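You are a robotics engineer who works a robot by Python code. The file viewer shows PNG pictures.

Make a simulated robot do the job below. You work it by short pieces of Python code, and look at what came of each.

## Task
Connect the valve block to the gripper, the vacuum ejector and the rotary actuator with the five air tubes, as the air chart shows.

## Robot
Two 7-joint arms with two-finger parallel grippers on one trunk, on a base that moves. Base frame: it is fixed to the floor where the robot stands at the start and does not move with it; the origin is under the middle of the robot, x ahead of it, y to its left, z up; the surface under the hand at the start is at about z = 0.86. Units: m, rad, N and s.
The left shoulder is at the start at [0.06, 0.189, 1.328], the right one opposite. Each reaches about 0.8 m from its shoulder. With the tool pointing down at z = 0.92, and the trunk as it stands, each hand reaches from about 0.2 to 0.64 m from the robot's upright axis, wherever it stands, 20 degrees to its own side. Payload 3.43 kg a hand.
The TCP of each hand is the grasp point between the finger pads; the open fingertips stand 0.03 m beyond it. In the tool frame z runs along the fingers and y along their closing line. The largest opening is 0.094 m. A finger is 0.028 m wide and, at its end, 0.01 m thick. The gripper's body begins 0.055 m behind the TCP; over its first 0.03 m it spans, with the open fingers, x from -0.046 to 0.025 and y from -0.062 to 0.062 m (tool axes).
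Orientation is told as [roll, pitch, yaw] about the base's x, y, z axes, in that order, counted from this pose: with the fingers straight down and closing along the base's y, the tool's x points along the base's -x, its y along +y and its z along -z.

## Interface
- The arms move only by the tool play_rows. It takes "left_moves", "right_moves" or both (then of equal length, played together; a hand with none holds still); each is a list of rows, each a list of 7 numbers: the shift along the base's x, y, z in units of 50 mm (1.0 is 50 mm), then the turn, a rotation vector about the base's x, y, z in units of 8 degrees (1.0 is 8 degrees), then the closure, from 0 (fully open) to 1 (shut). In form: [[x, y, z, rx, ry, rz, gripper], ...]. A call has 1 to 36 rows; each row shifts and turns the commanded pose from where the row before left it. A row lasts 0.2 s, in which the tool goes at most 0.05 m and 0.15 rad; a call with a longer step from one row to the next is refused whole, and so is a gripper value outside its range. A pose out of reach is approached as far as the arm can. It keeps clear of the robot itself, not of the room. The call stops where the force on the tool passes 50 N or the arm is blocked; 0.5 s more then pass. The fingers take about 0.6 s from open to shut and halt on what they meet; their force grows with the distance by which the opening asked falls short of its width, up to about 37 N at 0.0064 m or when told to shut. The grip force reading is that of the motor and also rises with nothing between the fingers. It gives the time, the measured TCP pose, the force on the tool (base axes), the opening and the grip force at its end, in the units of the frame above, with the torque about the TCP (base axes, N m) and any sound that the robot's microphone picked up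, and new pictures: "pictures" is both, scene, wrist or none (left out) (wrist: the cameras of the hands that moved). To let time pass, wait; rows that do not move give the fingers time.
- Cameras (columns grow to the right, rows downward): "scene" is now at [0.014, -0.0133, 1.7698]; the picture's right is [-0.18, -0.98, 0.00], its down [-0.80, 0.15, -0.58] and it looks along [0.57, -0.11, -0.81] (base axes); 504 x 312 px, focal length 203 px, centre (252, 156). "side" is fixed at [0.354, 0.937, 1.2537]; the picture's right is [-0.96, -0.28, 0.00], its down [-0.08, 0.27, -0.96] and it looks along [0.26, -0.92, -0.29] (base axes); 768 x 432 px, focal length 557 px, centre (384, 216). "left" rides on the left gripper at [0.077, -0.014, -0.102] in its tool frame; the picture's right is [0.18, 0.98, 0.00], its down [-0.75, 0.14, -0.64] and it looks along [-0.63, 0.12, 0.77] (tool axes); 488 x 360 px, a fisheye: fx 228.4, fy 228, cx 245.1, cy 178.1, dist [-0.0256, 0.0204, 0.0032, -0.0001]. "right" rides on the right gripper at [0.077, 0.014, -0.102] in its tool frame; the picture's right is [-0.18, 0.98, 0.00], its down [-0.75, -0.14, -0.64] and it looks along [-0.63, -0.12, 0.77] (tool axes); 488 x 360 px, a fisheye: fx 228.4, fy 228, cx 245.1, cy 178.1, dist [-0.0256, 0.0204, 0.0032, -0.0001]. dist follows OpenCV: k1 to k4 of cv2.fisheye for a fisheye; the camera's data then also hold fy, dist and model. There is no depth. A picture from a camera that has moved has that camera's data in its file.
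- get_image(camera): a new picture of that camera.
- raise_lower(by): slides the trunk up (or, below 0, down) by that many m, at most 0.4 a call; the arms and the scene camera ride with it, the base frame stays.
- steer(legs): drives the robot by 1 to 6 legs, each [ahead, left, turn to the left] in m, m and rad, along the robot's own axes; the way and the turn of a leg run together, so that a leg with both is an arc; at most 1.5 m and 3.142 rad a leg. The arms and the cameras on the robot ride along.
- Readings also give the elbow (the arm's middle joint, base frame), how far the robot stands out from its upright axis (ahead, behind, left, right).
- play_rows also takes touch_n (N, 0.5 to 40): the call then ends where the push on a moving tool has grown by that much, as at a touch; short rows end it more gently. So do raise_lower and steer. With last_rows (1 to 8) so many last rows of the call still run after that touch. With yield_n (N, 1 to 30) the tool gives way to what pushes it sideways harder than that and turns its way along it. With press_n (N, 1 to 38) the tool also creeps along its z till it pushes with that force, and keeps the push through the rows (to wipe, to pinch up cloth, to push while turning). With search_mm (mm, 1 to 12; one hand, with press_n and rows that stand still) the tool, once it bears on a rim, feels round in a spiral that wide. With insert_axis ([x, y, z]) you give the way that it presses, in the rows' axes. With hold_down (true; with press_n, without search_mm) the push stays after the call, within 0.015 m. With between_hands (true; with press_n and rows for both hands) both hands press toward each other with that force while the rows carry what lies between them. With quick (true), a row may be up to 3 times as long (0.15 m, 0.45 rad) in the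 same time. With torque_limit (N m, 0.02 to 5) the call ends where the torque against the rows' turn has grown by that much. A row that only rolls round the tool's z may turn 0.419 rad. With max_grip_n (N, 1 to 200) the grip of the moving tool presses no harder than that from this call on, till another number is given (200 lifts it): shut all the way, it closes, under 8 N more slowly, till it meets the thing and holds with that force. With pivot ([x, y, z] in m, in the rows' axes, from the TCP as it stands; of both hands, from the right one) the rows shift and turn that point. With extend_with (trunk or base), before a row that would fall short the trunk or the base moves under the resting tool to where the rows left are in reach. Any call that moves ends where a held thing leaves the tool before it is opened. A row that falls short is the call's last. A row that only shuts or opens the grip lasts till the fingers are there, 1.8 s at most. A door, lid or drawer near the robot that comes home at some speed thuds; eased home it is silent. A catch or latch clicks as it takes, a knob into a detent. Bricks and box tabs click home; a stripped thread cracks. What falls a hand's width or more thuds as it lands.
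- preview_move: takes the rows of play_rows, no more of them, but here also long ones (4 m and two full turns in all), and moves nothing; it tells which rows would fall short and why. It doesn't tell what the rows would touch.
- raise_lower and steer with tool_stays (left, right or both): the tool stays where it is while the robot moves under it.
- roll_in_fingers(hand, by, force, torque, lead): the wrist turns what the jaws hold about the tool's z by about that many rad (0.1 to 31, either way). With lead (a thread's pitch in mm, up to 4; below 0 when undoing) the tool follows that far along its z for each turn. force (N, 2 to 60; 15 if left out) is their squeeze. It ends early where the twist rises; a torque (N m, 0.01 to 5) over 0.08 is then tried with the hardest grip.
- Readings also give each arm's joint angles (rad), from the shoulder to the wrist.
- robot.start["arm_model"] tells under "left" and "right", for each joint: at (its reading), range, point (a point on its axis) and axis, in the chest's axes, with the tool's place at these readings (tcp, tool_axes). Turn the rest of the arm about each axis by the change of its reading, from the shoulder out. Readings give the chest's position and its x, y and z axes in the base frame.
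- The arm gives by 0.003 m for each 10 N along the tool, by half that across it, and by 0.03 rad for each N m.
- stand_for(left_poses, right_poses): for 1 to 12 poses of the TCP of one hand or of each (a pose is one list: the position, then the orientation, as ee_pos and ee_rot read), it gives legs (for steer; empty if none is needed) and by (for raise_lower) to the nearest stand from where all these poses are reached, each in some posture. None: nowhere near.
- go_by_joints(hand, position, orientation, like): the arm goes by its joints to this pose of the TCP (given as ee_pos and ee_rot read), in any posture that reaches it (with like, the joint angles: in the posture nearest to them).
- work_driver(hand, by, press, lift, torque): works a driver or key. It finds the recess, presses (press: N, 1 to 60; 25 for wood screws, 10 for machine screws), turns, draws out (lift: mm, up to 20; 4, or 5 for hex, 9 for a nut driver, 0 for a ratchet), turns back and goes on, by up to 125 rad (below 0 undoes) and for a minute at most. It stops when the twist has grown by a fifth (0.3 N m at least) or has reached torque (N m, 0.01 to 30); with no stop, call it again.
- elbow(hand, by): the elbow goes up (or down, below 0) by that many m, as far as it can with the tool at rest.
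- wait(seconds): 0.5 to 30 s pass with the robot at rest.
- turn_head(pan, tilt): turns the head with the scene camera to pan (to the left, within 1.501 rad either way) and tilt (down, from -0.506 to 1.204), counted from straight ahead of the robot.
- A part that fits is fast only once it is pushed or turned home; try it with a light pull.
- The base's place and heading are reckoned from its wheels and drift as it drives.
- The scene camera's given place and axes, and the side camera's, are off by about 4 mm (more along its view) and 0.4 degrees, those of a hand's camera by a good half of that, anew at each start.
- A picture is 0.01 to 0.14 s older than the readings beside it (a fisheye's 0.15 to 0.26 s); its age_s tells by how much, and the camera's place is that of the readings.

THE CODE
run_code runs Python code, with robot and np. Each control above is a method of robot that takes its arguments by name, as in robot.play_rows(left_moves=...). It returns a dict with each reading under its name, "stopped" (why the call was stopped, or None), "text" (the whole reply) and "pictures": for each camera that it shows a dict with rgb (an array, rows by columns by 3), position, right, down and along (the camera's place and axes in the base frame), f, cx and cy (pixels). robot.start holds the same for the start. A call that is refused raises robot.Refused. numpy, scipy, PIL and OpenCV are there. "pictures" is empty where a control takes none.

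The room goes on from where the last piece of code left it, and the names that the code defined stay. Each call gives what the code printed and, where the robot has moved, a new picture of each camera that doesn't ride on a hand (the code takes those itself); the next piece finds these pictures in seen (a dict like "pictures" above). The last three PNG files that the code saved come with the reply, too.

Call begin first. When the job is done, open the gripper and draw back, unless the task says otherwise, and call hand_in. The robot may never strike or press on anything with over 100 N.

Request:
begin()

```text
The code runs in /workdir/runs/start0.
clock: 0.0
left_ee_pos: [0.3122, 0.4447, 1.195]
left_ee_rot: [0.001, 0.002, 0.001]
left_force: [0.2, 0.3, -0.9]
left_torque: [0.01, -0.02, -0.02]
left_grip_width: 0.0939
left_gripper_force: 0.0
left_joint angles: [0.796, 0.375, 0.147, 1.977, -0.002, 0.642, -0.794]
left_elbow: [0.1762, 0.3057, 1.597]
right_ee_pos: [0.3337, -0.4195, 1.1607]
right_ee_rot: [0.0, 0.002, -0.002]
right_force: [0.1, 0.0, -0.4]
right_torque: [0.01, -0.03, 0.0]
right_grip_width: 0.094
right_gripper_force: 0.2
right_joint angles: [0.703, 0.298, 0.445, 1.817, 0.0, 0.581, -0.703]
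right_elbow: [0.1972, -0.3032, 1.5744]
trunk travel left (down, up): [-0.9, 0.09]
robot x, y, heading: [-0.0002, 0.0008, 0.001]
stands out: [0.389, 0.23, 0.506, 0.482]
chest position: [0.0013, 0.0001, 1.3275]
chest axes: [[1.0, 0.0, -0.001], [0.0, 1.0, -0.0001], [0.001, 0.0001, 1.0]]
head pan, tilt: [-0.183, 0.949]
at 0 s; pictures: scene, side
```

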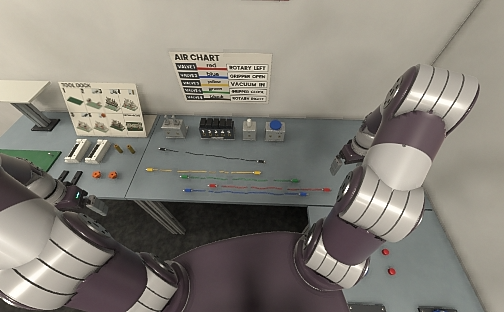

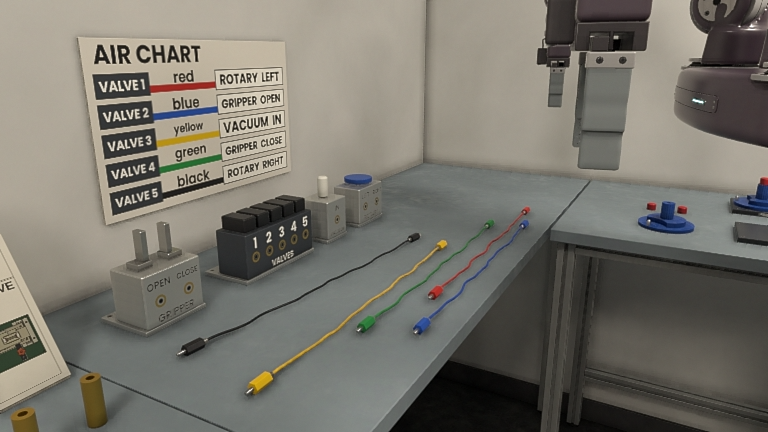

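```python
from PIL import Image
import cv2, json
print({k:(v if k not in('pictures',) else None) for k,v in robot.start.items()})
print(robot.start['pictures'].keys())
def save(p,name,scale=2,crop=None):
    a=p['rgb'] if isinstance(p,dict) else p
    if crop: a=a[crop[1]:crop[3],crop[0]:crop[2]]
    Image.fromarray(a).resize((int(a.shape[1]*scale),int(a.shape[0]*scale)),Image.LANCZOS).save(name)
r=robot.get_image(camera='left'); print(r.keys()); print({k:v for k,v in r['pictures']['left'].items() if k!='rgb'})
save(r['pictures']['left'],'l.png')
r=robot.get_image(camera='right'); save(r['pictures']['right'],'r.png')
save(robot.start['pictures']['side'],'s.png',3,(80,150,560,420))
```

```text
{'stopped': None, 'text': 'clock: 0.0\nleft_ee_pos: [0.3122, 0.4447, 1.195]\nleft_ee_rot: [0.001, 0.002, 0.001]\nleft_force: [0.2, 0.3, -0.9]\nleft_torque: [0.01, -0.02, -0.02]\nleft_grip_width: 0.0939\nleft_gripper_force: 0.0\nleft_joint angles: [0.796, 0.375, 0.147, 1.977, -0.002, 0.642, -0.794]\nleft_elbow: [0.1762, 0.3057, 1.597]\nright_ee_pos: [0.3337, -0.4195, 1.1607]\nright_ee_rot: [0.0, 0.002, -0.002]\nright_force: [0.1, 0.0, -0.4]\nright_torque: [0.01, -0.03, 0.0]\nright_grip_width: 0.094\nright_gripper_force: 0.2\nright_joint angles: [0.703, 0.298, 0.445, 1.817, 0.0, 0.581, -0.703]\nright_elbow: [0.1972, -0.3032, 1.5744]\ntrunk travel left (down, up): [-0.9, 0.09]\nrobot x, y, heading: [-0.0002, 0.0008, 0.001]\nstands out: [0.389, 0.23, 0.506, 0.482]\nchest position: [0.0013, 0.0001, 1.3275]\nchest axes: [[1.0, 0.0, -0.001], [0.0, 1.0, -0.0001], [0.001, 0.0001, 1.0]]\nhead pan, tilt: [-0.183, 0.949]', 'clock': 0.0, 'left_ee_pos': [0.3122, 0.4447, 1.195], 'left_ee_rot': [0.001, 0.002, 0.001], 'left_force': [0.2, 0.3, -0.9], 'left_torque': [0.01, -0.02, -0.02], 'left_grip_width':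 0.0939, 'left_gripper_force': 0.0, 'left_joint angles': [0.796, 0.375, 0.147, 1.977, -0.002, 0.642, -0.794], 'left_elbow': [0.1762, 0.3057, 1.597], 'right_ee_pos': [0.3337, -0.4195, 1.1607], 'right_ee_rot': [0.0, 0.002, -0.002], 'right_force': [0.1, 0.0, -0.4], 'right_torque': [0.01, -0.03, 0.0], 'right_grip_width': 0.094, 'right_gripper_force': 0.2, 'right_joint angles': [0.703, 0.298, 0.445, 1.817, 0.0, 0.581, -0.703], 'right_elbow': [0.1972, -0.3032, 1.5744], 'trunk travel left (down, up)': [-0.9, 0.09], 'robot x, y, heading': [-0.0002, 0.0008, 0.001], 'stands out': [0.389, 0.23, 0.506, 0.482], 'chest position': [0.0013, 0.0001, 1.3275], 'chest axes': [[1.0, 0.0, -0.001], [0.0, 1.0, -0.0001], [0.001, 0.0001, 1.0]], 'head pan, tilt': [-0.183, 0.949], 'pictures': None, 'arm_model': {'left': {'at': [0.79587, 0.3749, 0.14573, 1.97746, -0.00157, 0.64246, -0.79447], 'range': [[-2.25147, 2.25147], [-0.31416, 2.70526], [-0.45379, 1.65806], [0.03491, 2.56563], [-2.86234, 2.86234], [-2.00713, 0.95993], [-3.00197, 3.00197]], 'point': [[0.0587, 0.1888, -0.0995], [0.0586, 0.1887, 0.0005], [0.0992, 0.2303, 0.1483], [0.1753, 0.3082, 0.2688], [0.2311, 0.3651, 0.2204], [0.3085, 0.4439, 0.0734], [0.3086, 0.444, 0.0034]], 'axis': [[-0.001, -0.0001, 1.0], [-0.7144, 0.6997, -0.0007], [-0.7144, 0.6997, -0.0007], [-0.7144, 0.6997, -0.0007], [-0.4206, -0.4287, 0.7996], [-0.7136, 0.7006, 0.0002], [-0.0011, -0.0014, 1.0]], 'slides': [False, False, False, False, False, False, False], 'tcp': [0.3087, 0.4442, -0.1316], 'tool_axes': [[-1.0, -0.0002, -0.0011], [-0.0002, 1.0, 0.0014], [0.0011, 0.0014, -1.0]]}, 'right': {'at': [0.70424, 0.29897, 0.44419, 1.81671, -0.00017, 0.58154, -0.70424], 'range': [[-2.25147, 2.25147], [-0.31416, 2.70526], [-0.45379, 1.65806], [0.03491, 2.56563], [-2.86234, 2.86234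], [-2.00713, 0.95993], [-3.00197, 3.00197]], 'point': [[0.0587, -0.1889, -0.0995], [0.0586, -0.1889, 0.0005], [0.0941, -0.2192, 0.1522], [0.1954, -0.3053, 0.2457], [0.2537, -0.3548, 0.1925], [0.3309, -0.4202, 0.0389], [0.331, -0.4202, -0.0311]], 'axis': [[0.001, 0.0001, -1.0], [0.6474, 0.7621, 0.0007], [0.6474, 0.7621, 0.0007], [0.6474, 0.7621, 0.0007], [0.4195, -0.3556, -0.8352], [0.6473, 0.7622, 0.0006], [0.001, 0.0, -1.0]], 'slides': [False, False, False, False, False, False, False], 'tcp': [0.3311, -0.4202, -0.1661], 'tool_axes': [[-1.0, -0.0001, -0.001], [-0.0001, 1.0, 0.0], [0.001, 0.0, -1.0]]}}}
dict_keys(['scene', 'right', 'left', 'side'])
dict_keys(['stopped', 'text', 'taken', 'pictures'])
{'position': array([0.2358, 0.4312, 1.2962]), 'right': array([-0.183 ,  0.9831,  0.0011]), 'down': array([0.7544, 0.1397, 0.6415]), 'along': array([ 0.6305,  0.1182, -0.7672]), 'f': 228.4, 'cx': 245.1, 'cy': 178.1, 'fy': 228.0, 'dist': array([-0.0256,  0.0204,  0.0032, -0.0001]), 'model': 'fisheye', 'age_s': 0.219}
at 0 s; pictures: l.png, r.png, s.png
```

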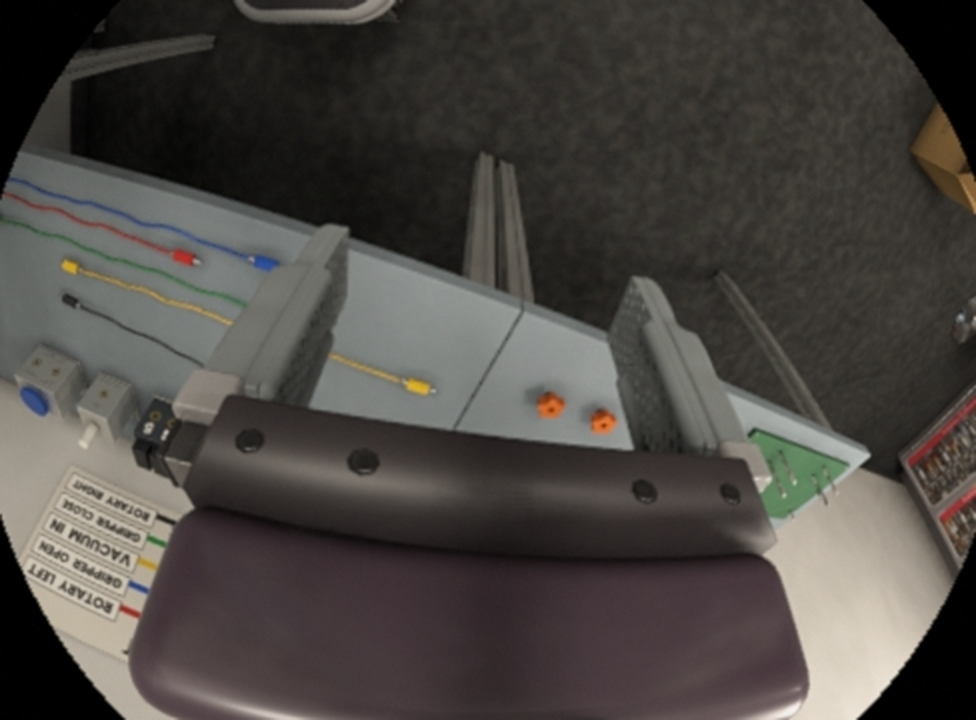

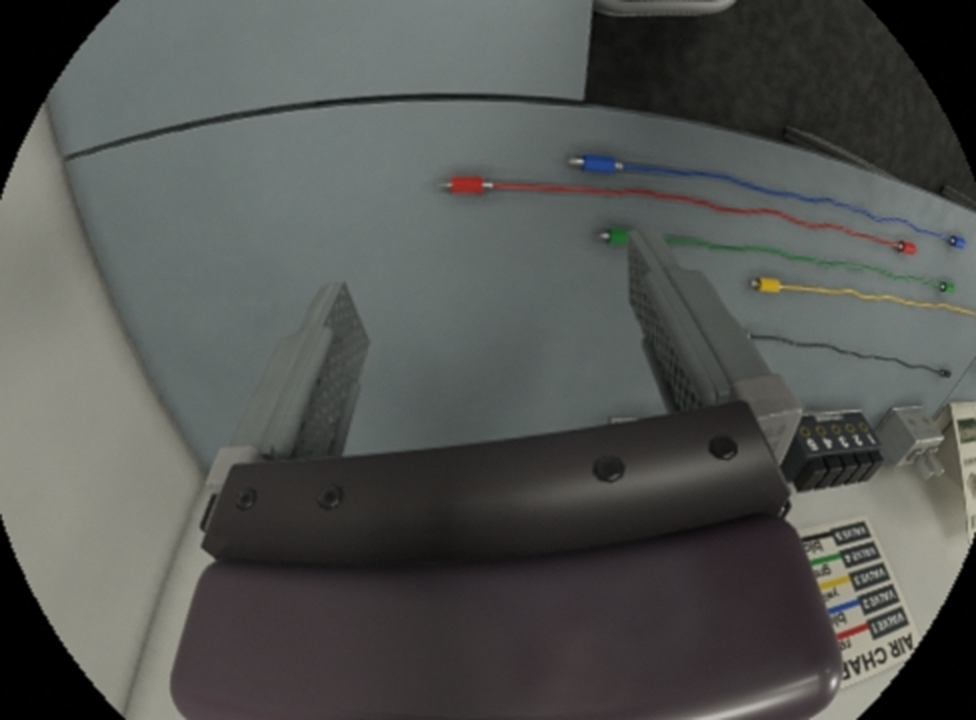

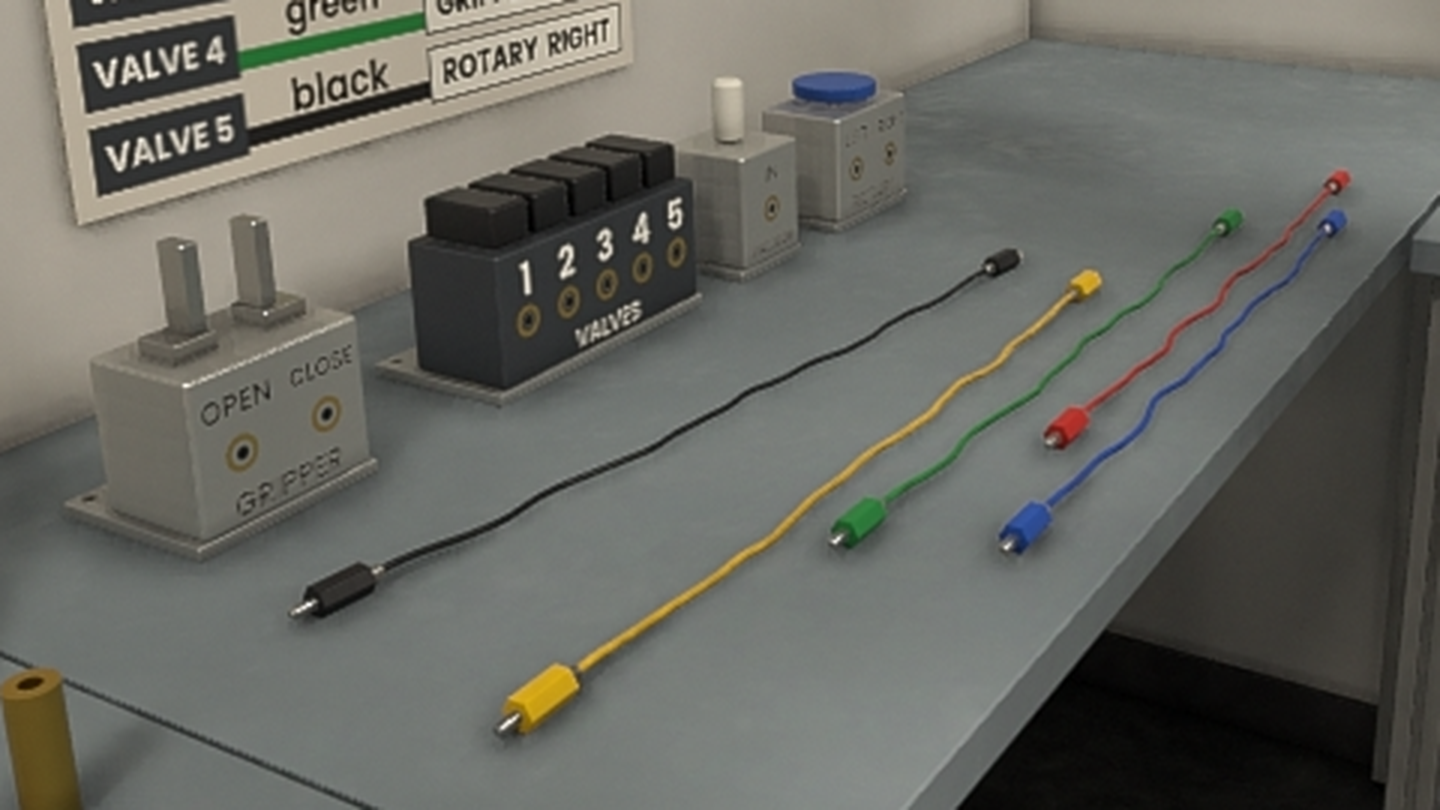

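```python
from scipy.spatial.transform import Rotation as Rot
np.set_printoptions(precision=4,suppress=True)
def ray(p,u,v):
    x=(u-p['cx'])/p['f']; y=(v-p['cy'])/p.get('fy',p['f'])
    if p.get('model')=='fisheye':
        td=np.hypot(x,y); k=p['dist']; t=td
        for _ in range(20):
            t=t-(t*(1+k[0]*t**2+k[1]*t**4+k[2]*t**6+k[3]*t**8)-td)/(1+3*k[0]*t**2+5*k[1]*t**4+7*k[2]*t**6+9*k[3]*t**8)
        s=np.sin(t)/max(td,1e-9); d=np.array([x*s,y*s,np.cos(t)])
    else: d=np.array([x,y,1.])
    d=d[0]*np.array(p['right'])+d[1]*np.array(p['down'])+d[2]*np.array(p['along'])
    return np.array(p['position'],float),d/np.linalg.norm(d)
def proj(p,X):
    d=np.array(X,float)-np.array(p['position']); x,y,z=d@np.array(p['right']),d@np.array(p['down']),d@np.array(p['along'])
    if p.get('model')=='fisheye':
        r=np.hypot(x,y); t=np.arctan2(r,z); k=p['dist']; td=t*(1+k[0]*t**2+k[1]*t**4+k[2]*t**6+k[3]*t**8)
        return np.array([p['cx']+p['f']*td*x/max(r,1e-12),p['cy']+p['fy']*td*y/max(r,1e-12)])
    return np.array([p['cx']+p['f']*x/z,p['cy']+p['f']*y/z])
def onz(p,u,v,z):
    o,d=ray(p,u,v); return o+d*(z-o[2])/d[2]
def tri(obs):
    A=np.zeros((3,3));b=np.zeros(3)
    for p,u,v in obs:
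        o,d=ray(p,u,v); M=np.eye(3)-np.outer(d,d); A+=M; b+=M@o
    X=np.linalg.solve(A,b)
    return X,[np.round(proj(p,X)-[u,v],1) for p,u,v in obs]
S0=robot.start['pictures']
sc,sd,L0,R0=S0['scene'],S0['side'],S0['left'],S0['right']
save(sc,'a.png',6,(140,100,350,210))
for n,a,b in [('blackL',(162,149),(192,347)),('blackR',(261,161),(414,237)),('yelL',(150,170),(260,382)),('yelR',(258,172),(442,244)),('grL',(185,177),(366,323)),('grR',(295,181),(489,225)),('redL',(213,186),(435,292)),('redR',(327,189),(526,211)),('blL',(188,191),(422,325)),('blR',(302,193),(524,225))]:
    print(n,tri([(sc,*a),(sd,*b)]))
```

```text
blackL (array([0.7904, 0.3582, 0.8649]), [array([-0.1, -0.3]), array([0.9, 0.8])])
blackR (array([ 0.6045, -0.1721,  0.8688]), [array([0., 0.]), array([-0.1, -0. ])])
yelL (array([0.6596, 0.4097, 0.8657]), [array([-0.1, -0.4]), array([1.5, 1.2])])
yelR (array([ 0.5388, -0.1424,  0.8697]), [array([0. , 0.2]), array([-0.4, -0.2])])
grL (array([0.5827, 0.2291, 0.8663]), [array([-0. , -0.4]), array([1. , 0.7])])
grR (array([ 0.4584, -0.3165,  0.8641]), [array([-0. , -0.2]), array([0.3, 0.2])])
redL (array([0.5056, 0.0922, 0.8662]), [array([-0. , -0.4]), array([1. , 0.7])])
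redR (array([ 0.3829, -0.4557,  0.8668]), [array([0.1, 0.4]), array([-0.7, -0.4])])
blL (array([0.5009, 0.214 , 0.8669]), [array([-0. , -0.5]), array([1.4, 1. ])])
blR (array([ 0.3831, -0.3274,  0.8692]), [array([0.1, 0.5]), array([-1. , -0.6])])
at 0 s; pictures: a.png
```

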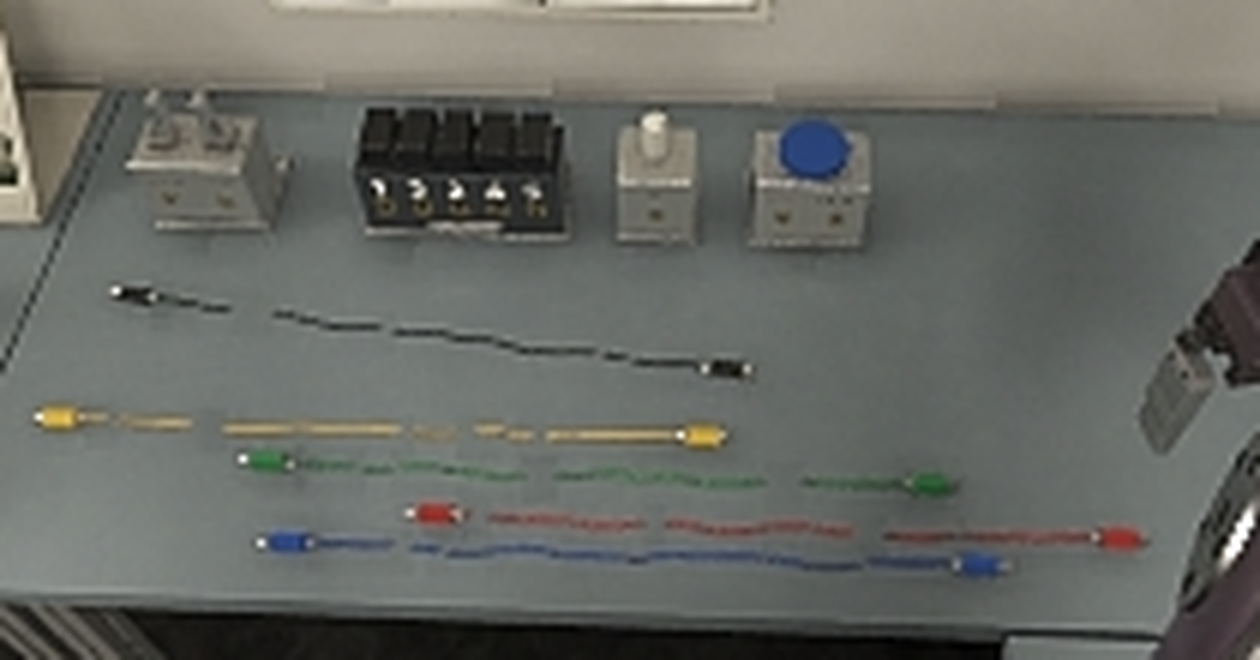

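```python
def A(x,y): return (140+(x+.5)/6-.5,100+(y+.5)/6-.5)
def B(x,y): return (80+(x+.5)/3-.5,150+(y+.5)/3-.5)
ports0={}
for n,a,b in [('open',(171,199),(241,452)),('close',(226,202),(326,413)),('v1',(385,208),(528,321)),('v2',(423,209),(568,301)),('v3',(460,210),(606,284)),('v4',(498,211),(642,268)),('v5',(536,212),(676,252)),('vac',(656,215),(771,208)),('left',(783,218),(856,168)),('right',(837,219),(890,153))]:
    X,e=tri([(sc,*A(*a)),(sd,*B(*b))]); ports0[n]=X; print(n,X,e)
print('front edge',onz(sc,*A(0,597),0.86),onz(sc,*A(1150,633),0.86))
print('back edge',onz(sc,*A(130,90),0.86),onz(sc,*A(1250,118),0.86))
print('side table',onz(sc,307,206,0.86),onz(sc,309,235,0.86),onz(sc,430,208,0.86))
print('corner',onz(sd,425,164,0.86),onz(sd,551,229,0.86),onz(sd,589,180,0.86))
save(sc,'a.png',3)
r=robot.turn_head(pan=-0.2,tilt=1.204); save(r['pictures']['scene'],'b.png',3)
```

```text
open [0.8688 0.3156 0.9055] [array([-0.1, -0.2]), array([0.5, 0.4])]
close [0.8564 0.2643 0.9052] [array([-0.1, -0.3]), array([0.7, 0.7])]
v1 [0.8221 0.1162 0.9046] [array([-0.1, -0.3]), array([0.7, 0.7])]
v2 [0.8141 0.0808 0.9053] [array([-0.1, -0.4]), array([0.8, 0.8])]
v3 [0.806  0.0464 0.9054] [array([-0.1, -0.3]), array([0.7, 0.6])]
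v4 [0.7981 0.0112 0.9052] [array([-0.1, -0.3]), array([0.6, 0.5])]
v5 [ 0.79   -0.024   0.9055] [array([-0.1, -0.3]), array([0.6, 0.5])]
vac [ 0.7653 -0.1347  0.9057] [array([-0. , -0.2]), array([0.4, 0.4])]
left [ 0.7391 -0.2513  0.9063] [array([-0. , -0.2]), array([0.4, 0.3])]
right [ 0.727  -0.3005  0.9071] [array([ 0. , -0.1]), array([0.1, 0.1])]
front edge [0.5009 0.4436 0.86  ] [ 0.3055 -0.4465  0.86  ]
back edge [1.0814 0.3843 0.86  ] [ 0.8225 -0.7812  0.86  ]
side table [ 0.3219 -0.3329  0.86  ] [ 0.1956 -0.2973  0.86  ] [ 0.2082 -0.8934  0.86  ]
corner [ 0.7566 -1.0071  0.86  ] [ 0.3204 -0.3394  0.86  ] [ 0.2044 -0.8964  0.86  ]
at 1 s; pictures: scene, side, a.png, b.png
```

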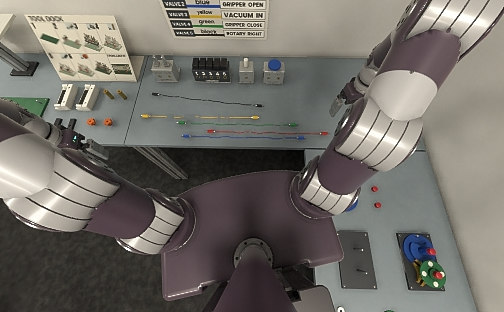

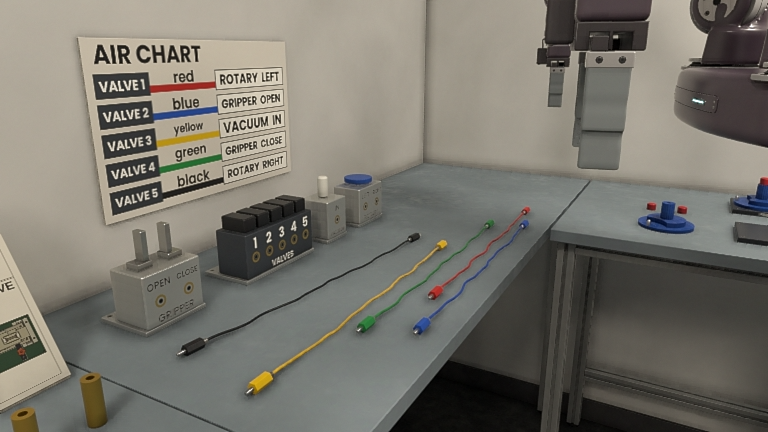

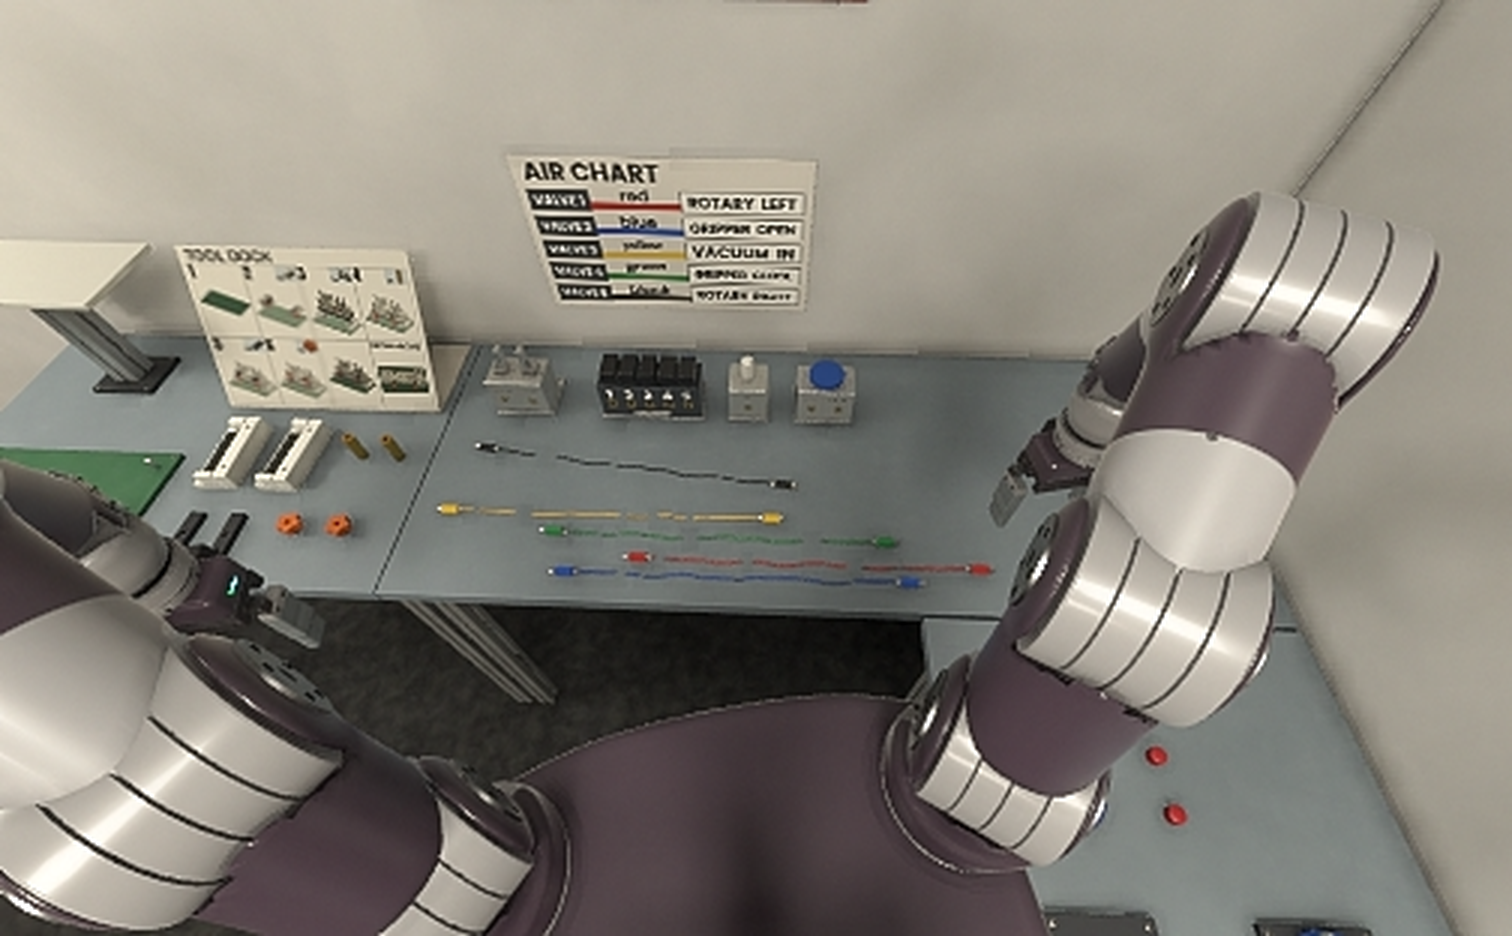

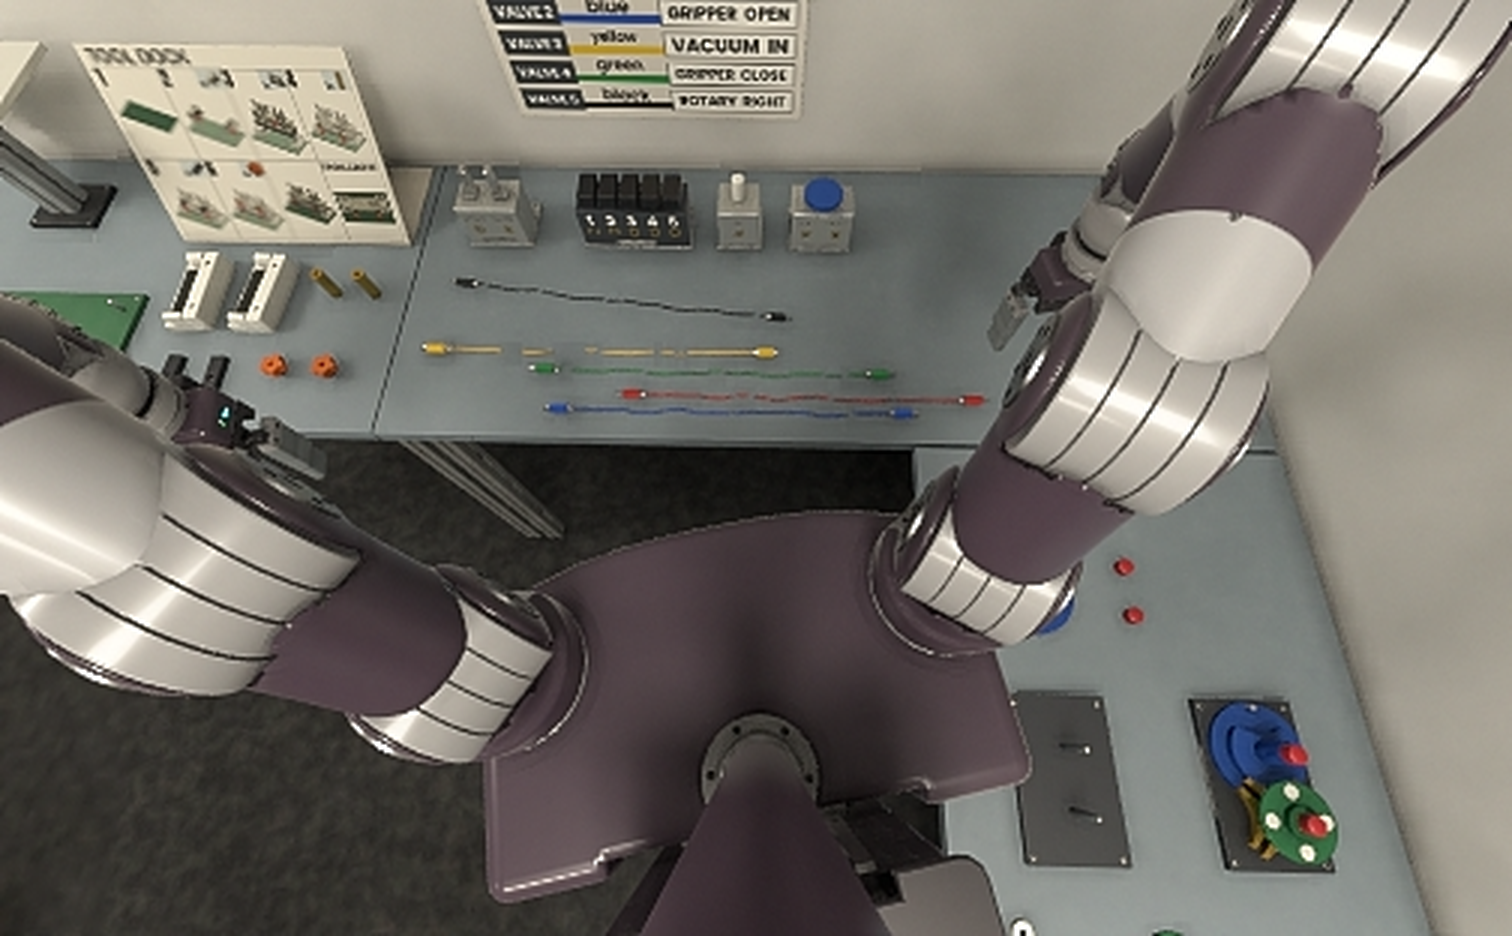

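```python
a=np.radians(-12.96)
r=robot.steer(legs=[[0.19*np.sin(-a),0.19*np.cos(a),0],[0,0,a],[0.10,0,0]])
print(r['text']); save(r['pictures']['scene'],'b.png',3)
```

```text
clock: 4.9
left_ee_pos: [0.544, 0.5245, 1.1942]
left_ee_rot: [0.002, 0.002, -0.229]
left_force: [0.4, 0.2, -0.6]
left_torque: [-0.01, 0.0, 0.0]
left_grip_width: 0.0939
left_gripper_force: 0.1
left_joint angles: [0.796, 0.374, 0.147, 1.979, -0.002, 0.642, -0.794]
left_elbow: [0.3814, 0.4234, 1.5985]
right_ee_pos: [0.3708, -0.323, 1.1606]
right_ee_rot: [0.0, 0.003, -0.227]
right_force: [0.3, 0.4, 0.4]
right_torque: [0.0, 0.01, 0.02]
right_grip_width: 0.094
right_gripper_force: 0.1
right_joint angles: [0.705, 0.297, 0.445, 1.819, -0.002, 0.581, -0.705]
right_elbow: [0.2612, -0.1788, 1.5746]
trunk travel left (down, up): [-0.9, 0.09]
robot x, y, heading: [0.1389, 0.1636, -0.226]
stands out: [0.389, 0.263, 0.506, 0.482]
chest position: [0.1424, 0.1619, 1.3283]
chest axes: [[0.9742, -0.2256, -0.002], [0.2256, 0.9742, -0.0001], [0.0019, -0.0004, 1.0]]
head pan, tilt: [-0.201, 1.199]
at 5 s; pictures: scene, side, b.png
```

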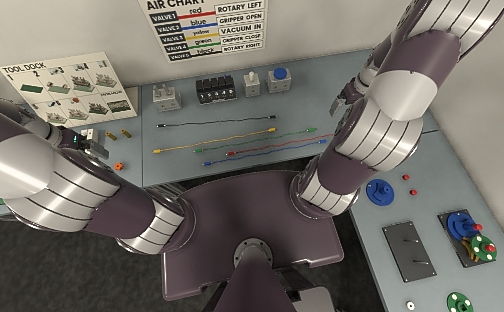

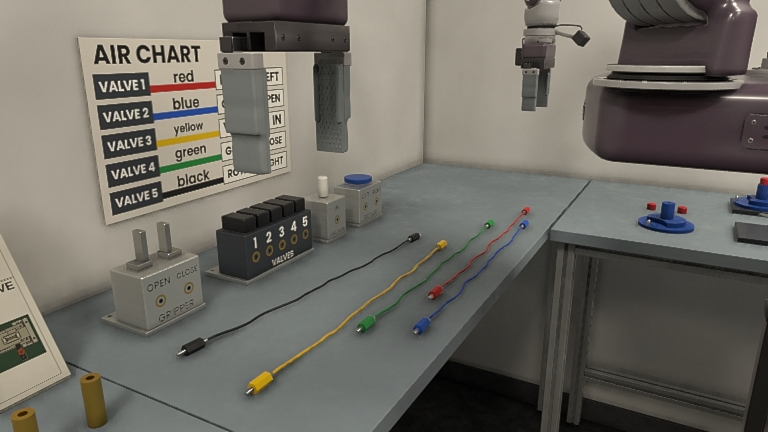

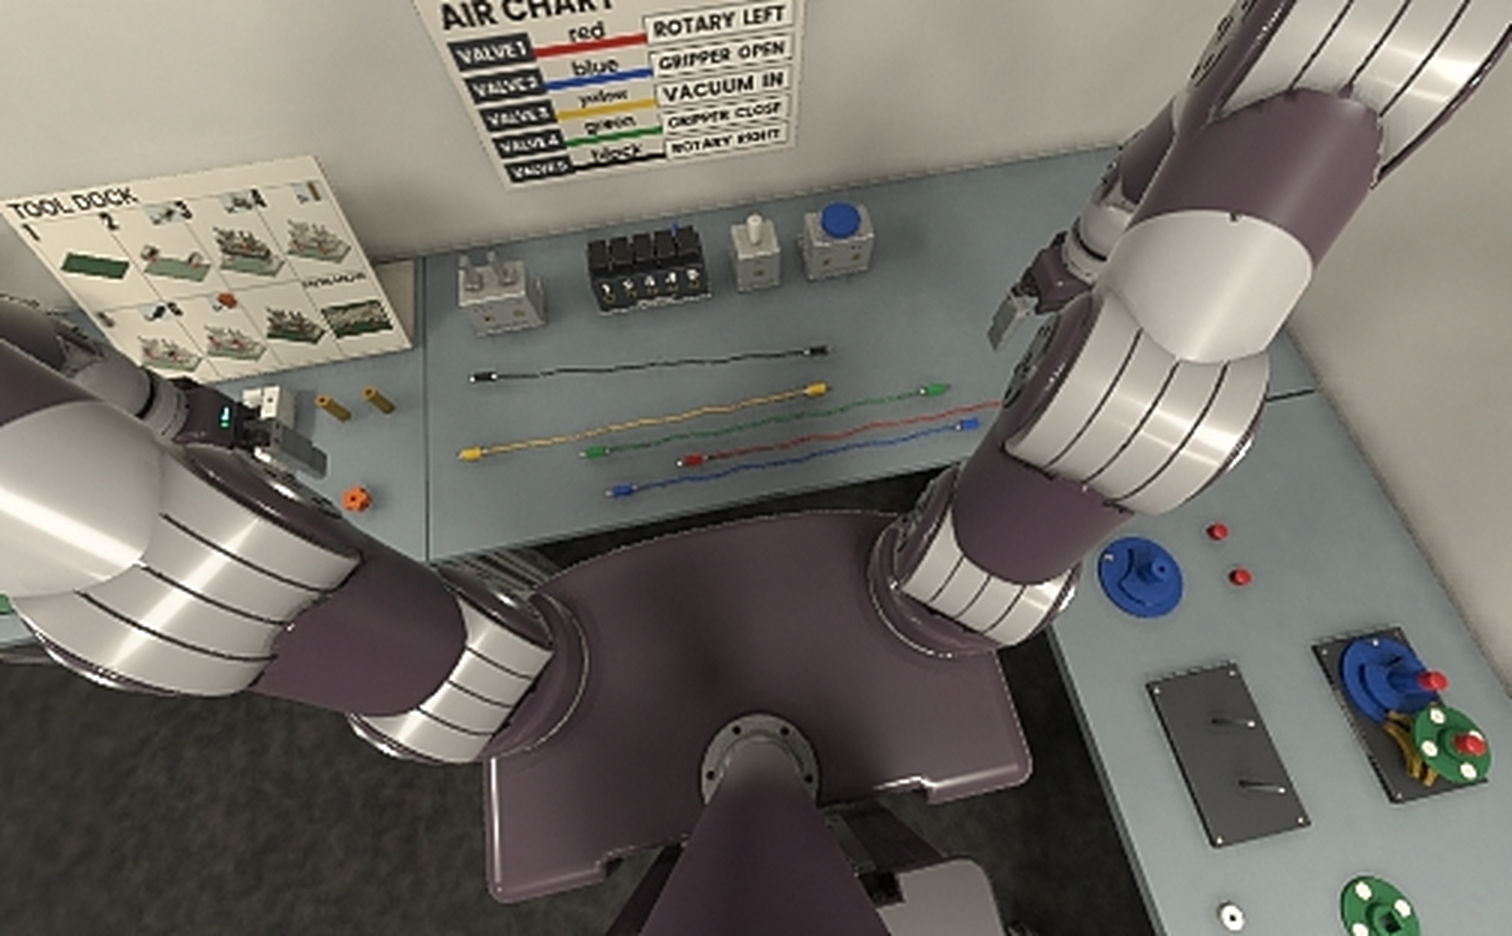

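```python
ST={}
def upd(r):
    for k,v in r.items():
        if k not in('pictures','text'): ST[k]=v
    return r
upd(r)
ANG=np.radians(-12.96)
Rb=Rot.from_euler('z',ANG).as_matrix()
def W(b): return Rb@np.array(b,float)
def Bn(w): return Rb.T@np.array(w,float)
RREF=np.diag([-1.,1,-1])
def Rof(e): return Rot.from_euler('xyz',e).as_matrix()@RREF
def eof(R): return Rot.from_matrix(R@RREF).as_euler('xyz')
def ori(yaw,tilt,roll=0): # bench-frame yaw and forward tilt, degrees
    return Rof([np.radians(roll),-np.radians(tilt),ANG+np.radians(yaw)])
def pose(h): return np.array(ST[h+'_ee_pos']),Rof(ST[h+'_ee_rot'])
GR={'left':0.,'right':0.}
def mkrows(tg,step=0.03,astep=0.10,n=None,start=None):
    D={}
    for h,(p,R) in tg.items():
        p0,R0_=(start[h] if start else pose(h))
        dp=(np.array(p)-p0) if p is not None else np.zeros(3)
        rv=Rot.from_matrix(R@R0_.T).as_rotvec() if R is not None else np.zeros(3)
        D[h]=(dp,rv)
    if n is None: n=max(1,max(int(np.ceil(max(np.linalg.norm(dp)/step,np.linalg.norm(rv)/astep))) for dp,rv in D.values()))
    return {h+'_moves':[[*map(float,dp/n/0.05),*map(float,rv/n/np.radians(8)),GR[h]]]*n for h,(dp,rv) in D.items()}
def brief(r,hs=('left','right')):
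    for h in hs:
        e=np.degrees(r[h+'_ee_rot']); e[2]-=np.degrees(ANG)
        print(h,'b',Bn(r[h+'_ee_pos']),'rpy',np.round(e,1),'F',np.round(Bn(r[h+'_force']),1),'w',r[h+'_grip_width'],'gf',r[h+'_gripper_force'])
    ex=[l for l in r['text'].split('\n') if not l.startswith(('clock','left_','right_','trunk travel','robot x','stands out','chest','head pan'))]
    if ex or r['stopped']: print('  stopped:',r['stopped'],'|',ex)
def move(tg,step=0.03,astep=0.10,n=None,quiet=False,**kw):
    rows=mkrows(tg,step,astep,n)
    r=upd(robot.play_rows(**rows,**kw))
    if not quiet or r['stopped']: brief(r,tg.keys())
    return r
def prev(tg):
    r=robot.preview_move(**mkrows(tg,n=8)); return r['text']
def pic(c): return robot.get_image(camera=c)['pictures'][c]
r=upd(robot.steer(legs=[[0.07,0,0]])); brief(r); print(r['text'])
r=upd(robot.turn_head(pan=0,tilt=1.0))
PB={k:Bn(v) for k,v in ports0.items()}; print(PB)
for h,ks in(('left',['open','v1','v3','v5']),('right',['v2','v4','vac','right'])):
    for k in ks: print(h,k,prev({h:(W(PB[k]+[-0.02,0,0.025]),ori(0,15))}))
```

```text
left b [0.4832 0.6335 1.1941] rpy [ 0.1  0.1 -0. ] F [-0.4 -0.2 -0.5] w 0.0939 gf 0.0
right b [ 0.5045 -0.2305  1.1603] rpy [ 0.   0.2 -0. ] F [0.1 0.  0.7] w 0.094 gf 0.1
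clock: 6.5
left_ee_pos: [0.613, 0.509, 1.1941]
left_ee_rot: [0.002, 0.002, -0.227]
left_force: [-0.4, -0.1, -0.5]
left_torque: [0.02, -0.01, 0.01]
left_grip_width: 0.0939
left_gripper_force: 0.0
left_joint angles: [0.796, 0.374, 0.147, 1.979, -0.003, 0.642, -0.794]
left_elbow: [0.4505, 0.4086, 1.5976]
right_ee_pos: [0.4399, -0.3378, 1.1603]
right_ee_rot: [0.0, 0.003, -0.227]
right_force: [0.1, 0.0, 0.7]
right_torque: [-0.03, 0.0, -0.01]
right_grip_width: 0.094
right_gripper_force: 0.1
right_joint angles: [0.705, 0.297, 0.445, 1.819, -0.002, 0.581, -0.705]
right_elbow: [0.3289, -0.1958, 1.5727]
trunk travel left (down, up): [-0.9, 0.09]
robot x, y, heading: [0.2086, 0.1449, -0.228]
stands out: [0.391, 0.259, 0.506, 0.482]
chest position: [0.2129, 0.1455, 1.3281]
chest axes: [[0.9743, -0.2252, -0.0028], [0.2252, 0.9743, -0.0001], [0.0028, -0.0005, 1.0]]
head pan, tilt: [-0.201, 1.199]
{'open': array([0.7759, 0.5024, 0.9055]), 'close': array([0.7753, 0.4496, 0.9052]), 'v1': array([0.7751, 0.2976, 0.9046]), 'v2': array([0.7753, 0.2613, 0.9053]), 'v3': array([0.775 , 0.226 , 0.9054]), 'v4': array([0.7752, 0.1899, 0.9052]), 'v5': array([0.7752, 0.1538, 0.9055]), 'vac': array([0.776 , 0.0403, 0.9057]), 'left': array([ 0.7766, -0.0791,  0.9063]), 'right': array([ 0.7758, -0.1298,  0.9071])}
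left open every row is in reach
left v1 every row is in reach
left v3 every row is in reach
left v5 every row is in reach
right v2 every row is in reach
right v4 every row is in reach
right vac every row is in reach
right right every row is in reach
at 8 s; pictures: scene, side
```

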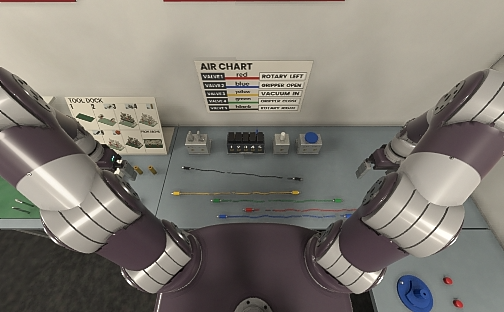

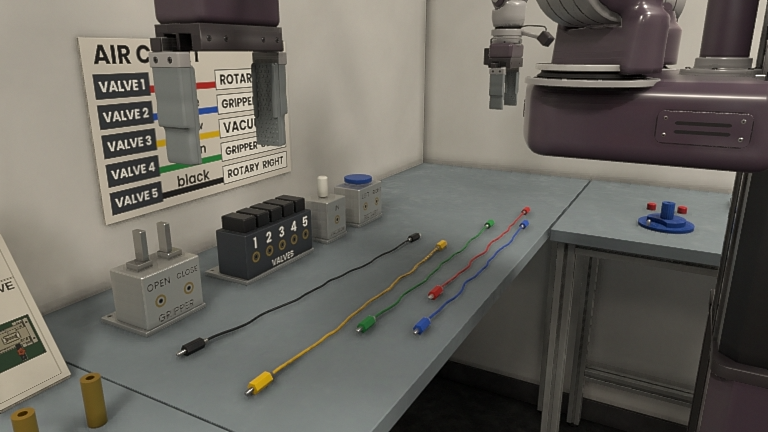

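```python
tg={'left':(W([0.62,0.47,1.06]),ori(0,30)),'right':(W([0.62,-0.10,1.06]),ori(0,30))}
print(prev(tg)); move(tg)
tg={'left':(W([0.72,0.476,0.96]),ori(0,30)),'right':(W([0.72,-0.10,0.96]),ori(0,30))}
print(prev(tg)); r=move(tg); print(r['text'])
VIEWS={'left':[],'right':[]}
def snap(h,name=None,scale=2,crop=None):
    p=pic(h); p['tcp']=pose(h); VIEWS[h].append(p)
    if name: save(p,name,scale,crop)
    return p
robot.wait(seconds=0.5)
snap('left','l.png',3); snap('right','r.png',3)
```

```text
every row is in reach
left b [0.6218 0.4683 1.0619] rpy [  0.2 -29.9  -0. ] F [-0.  -0.3 -0.4] w 0.0939 gf 0.1
right b [ 0.6199 -0.0988  1.0609] rpy [ -0.3 -30.   -0.2] F [-0.2 -0.6 -0.5] w 0.094 gf 0.1
  stopped: None | ["left joints allow a turn about the tool's z of: [1.222, -6.109]", "right joints allow a turn about the tool's z of: [6.109, -1.396]"]
every row is in reach
left b [0.7221 0.4761 0.9578] rpy [  0.2 -29.9  -0. ] F [ 0.5  0.3 -1.2] w 0.0939 gf 0.1
right b [ 0.7199 -0.1006  0.9589] rpy [  0.1 -30.    0.4] F [0.5 0.7 0.2] w 0.094 gf 0.0
  stopped: None | ["left joints allow a turn about the tool's z of: [2.269, -5.934]", "right joints allow a turn about the tool's z of: [5.934, -2.269]"]
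clock: 12.1
left_ee_pos: [0.8105, 0.302, 0.9578]
left_ee_rot: [0.003, -0.522, -0.227]
left_force: [0.6, 0.2, -1.2]
left_torque: [-0.01, 0.0, 0.0]
left_grip_width: 0.0939
left_gripper_force: 0.1
left_joint angles: [0.248, 0.665, 1.244, 0.724, 1.604, 0.122, -1.82]
left_elbow: [0.5438, 0.3245, 1.3589]
right_ee_pos: [0.679, -0.2595, 0.9589]
right_ee_rot: [0.001, -0.523, -0.219]
right_force: [0.6, 0.6, 0.2]
right_torque: [-0.02, 0.0, -0.01]
right_grip_width: 0.094
right_gripper_force: 0.0
right_joint angles: [0.257, 0.654, 1.269, 0.7, 1.513, 0.133, -1.744]
right_elbow: [0.431, -0.1563, 1.3574]
left joints allow a turn about the tool's z of: [2.269, -5.934]
right joints allow a turn about the tool's z of: [5.934, -2.269]
trunk travel left (down, up): [-0.898, 0.092]
robot x, y, heading: [0.2083, 0.145, -0.228]
stands out: [0.577, 0.259, 0.349, 0.351]
chest position: [0.2121, 0.1455, 1.317]
chest axes: [[0.9743, -0.2252, -0.0019], [0.2252, 0.9743, 0.0], [0.0019, -0.0005, 1.0]]
head pan, tilt: [0.0, 1.0]
at 13 s; pictures: scene, side, l.png, r.png
```

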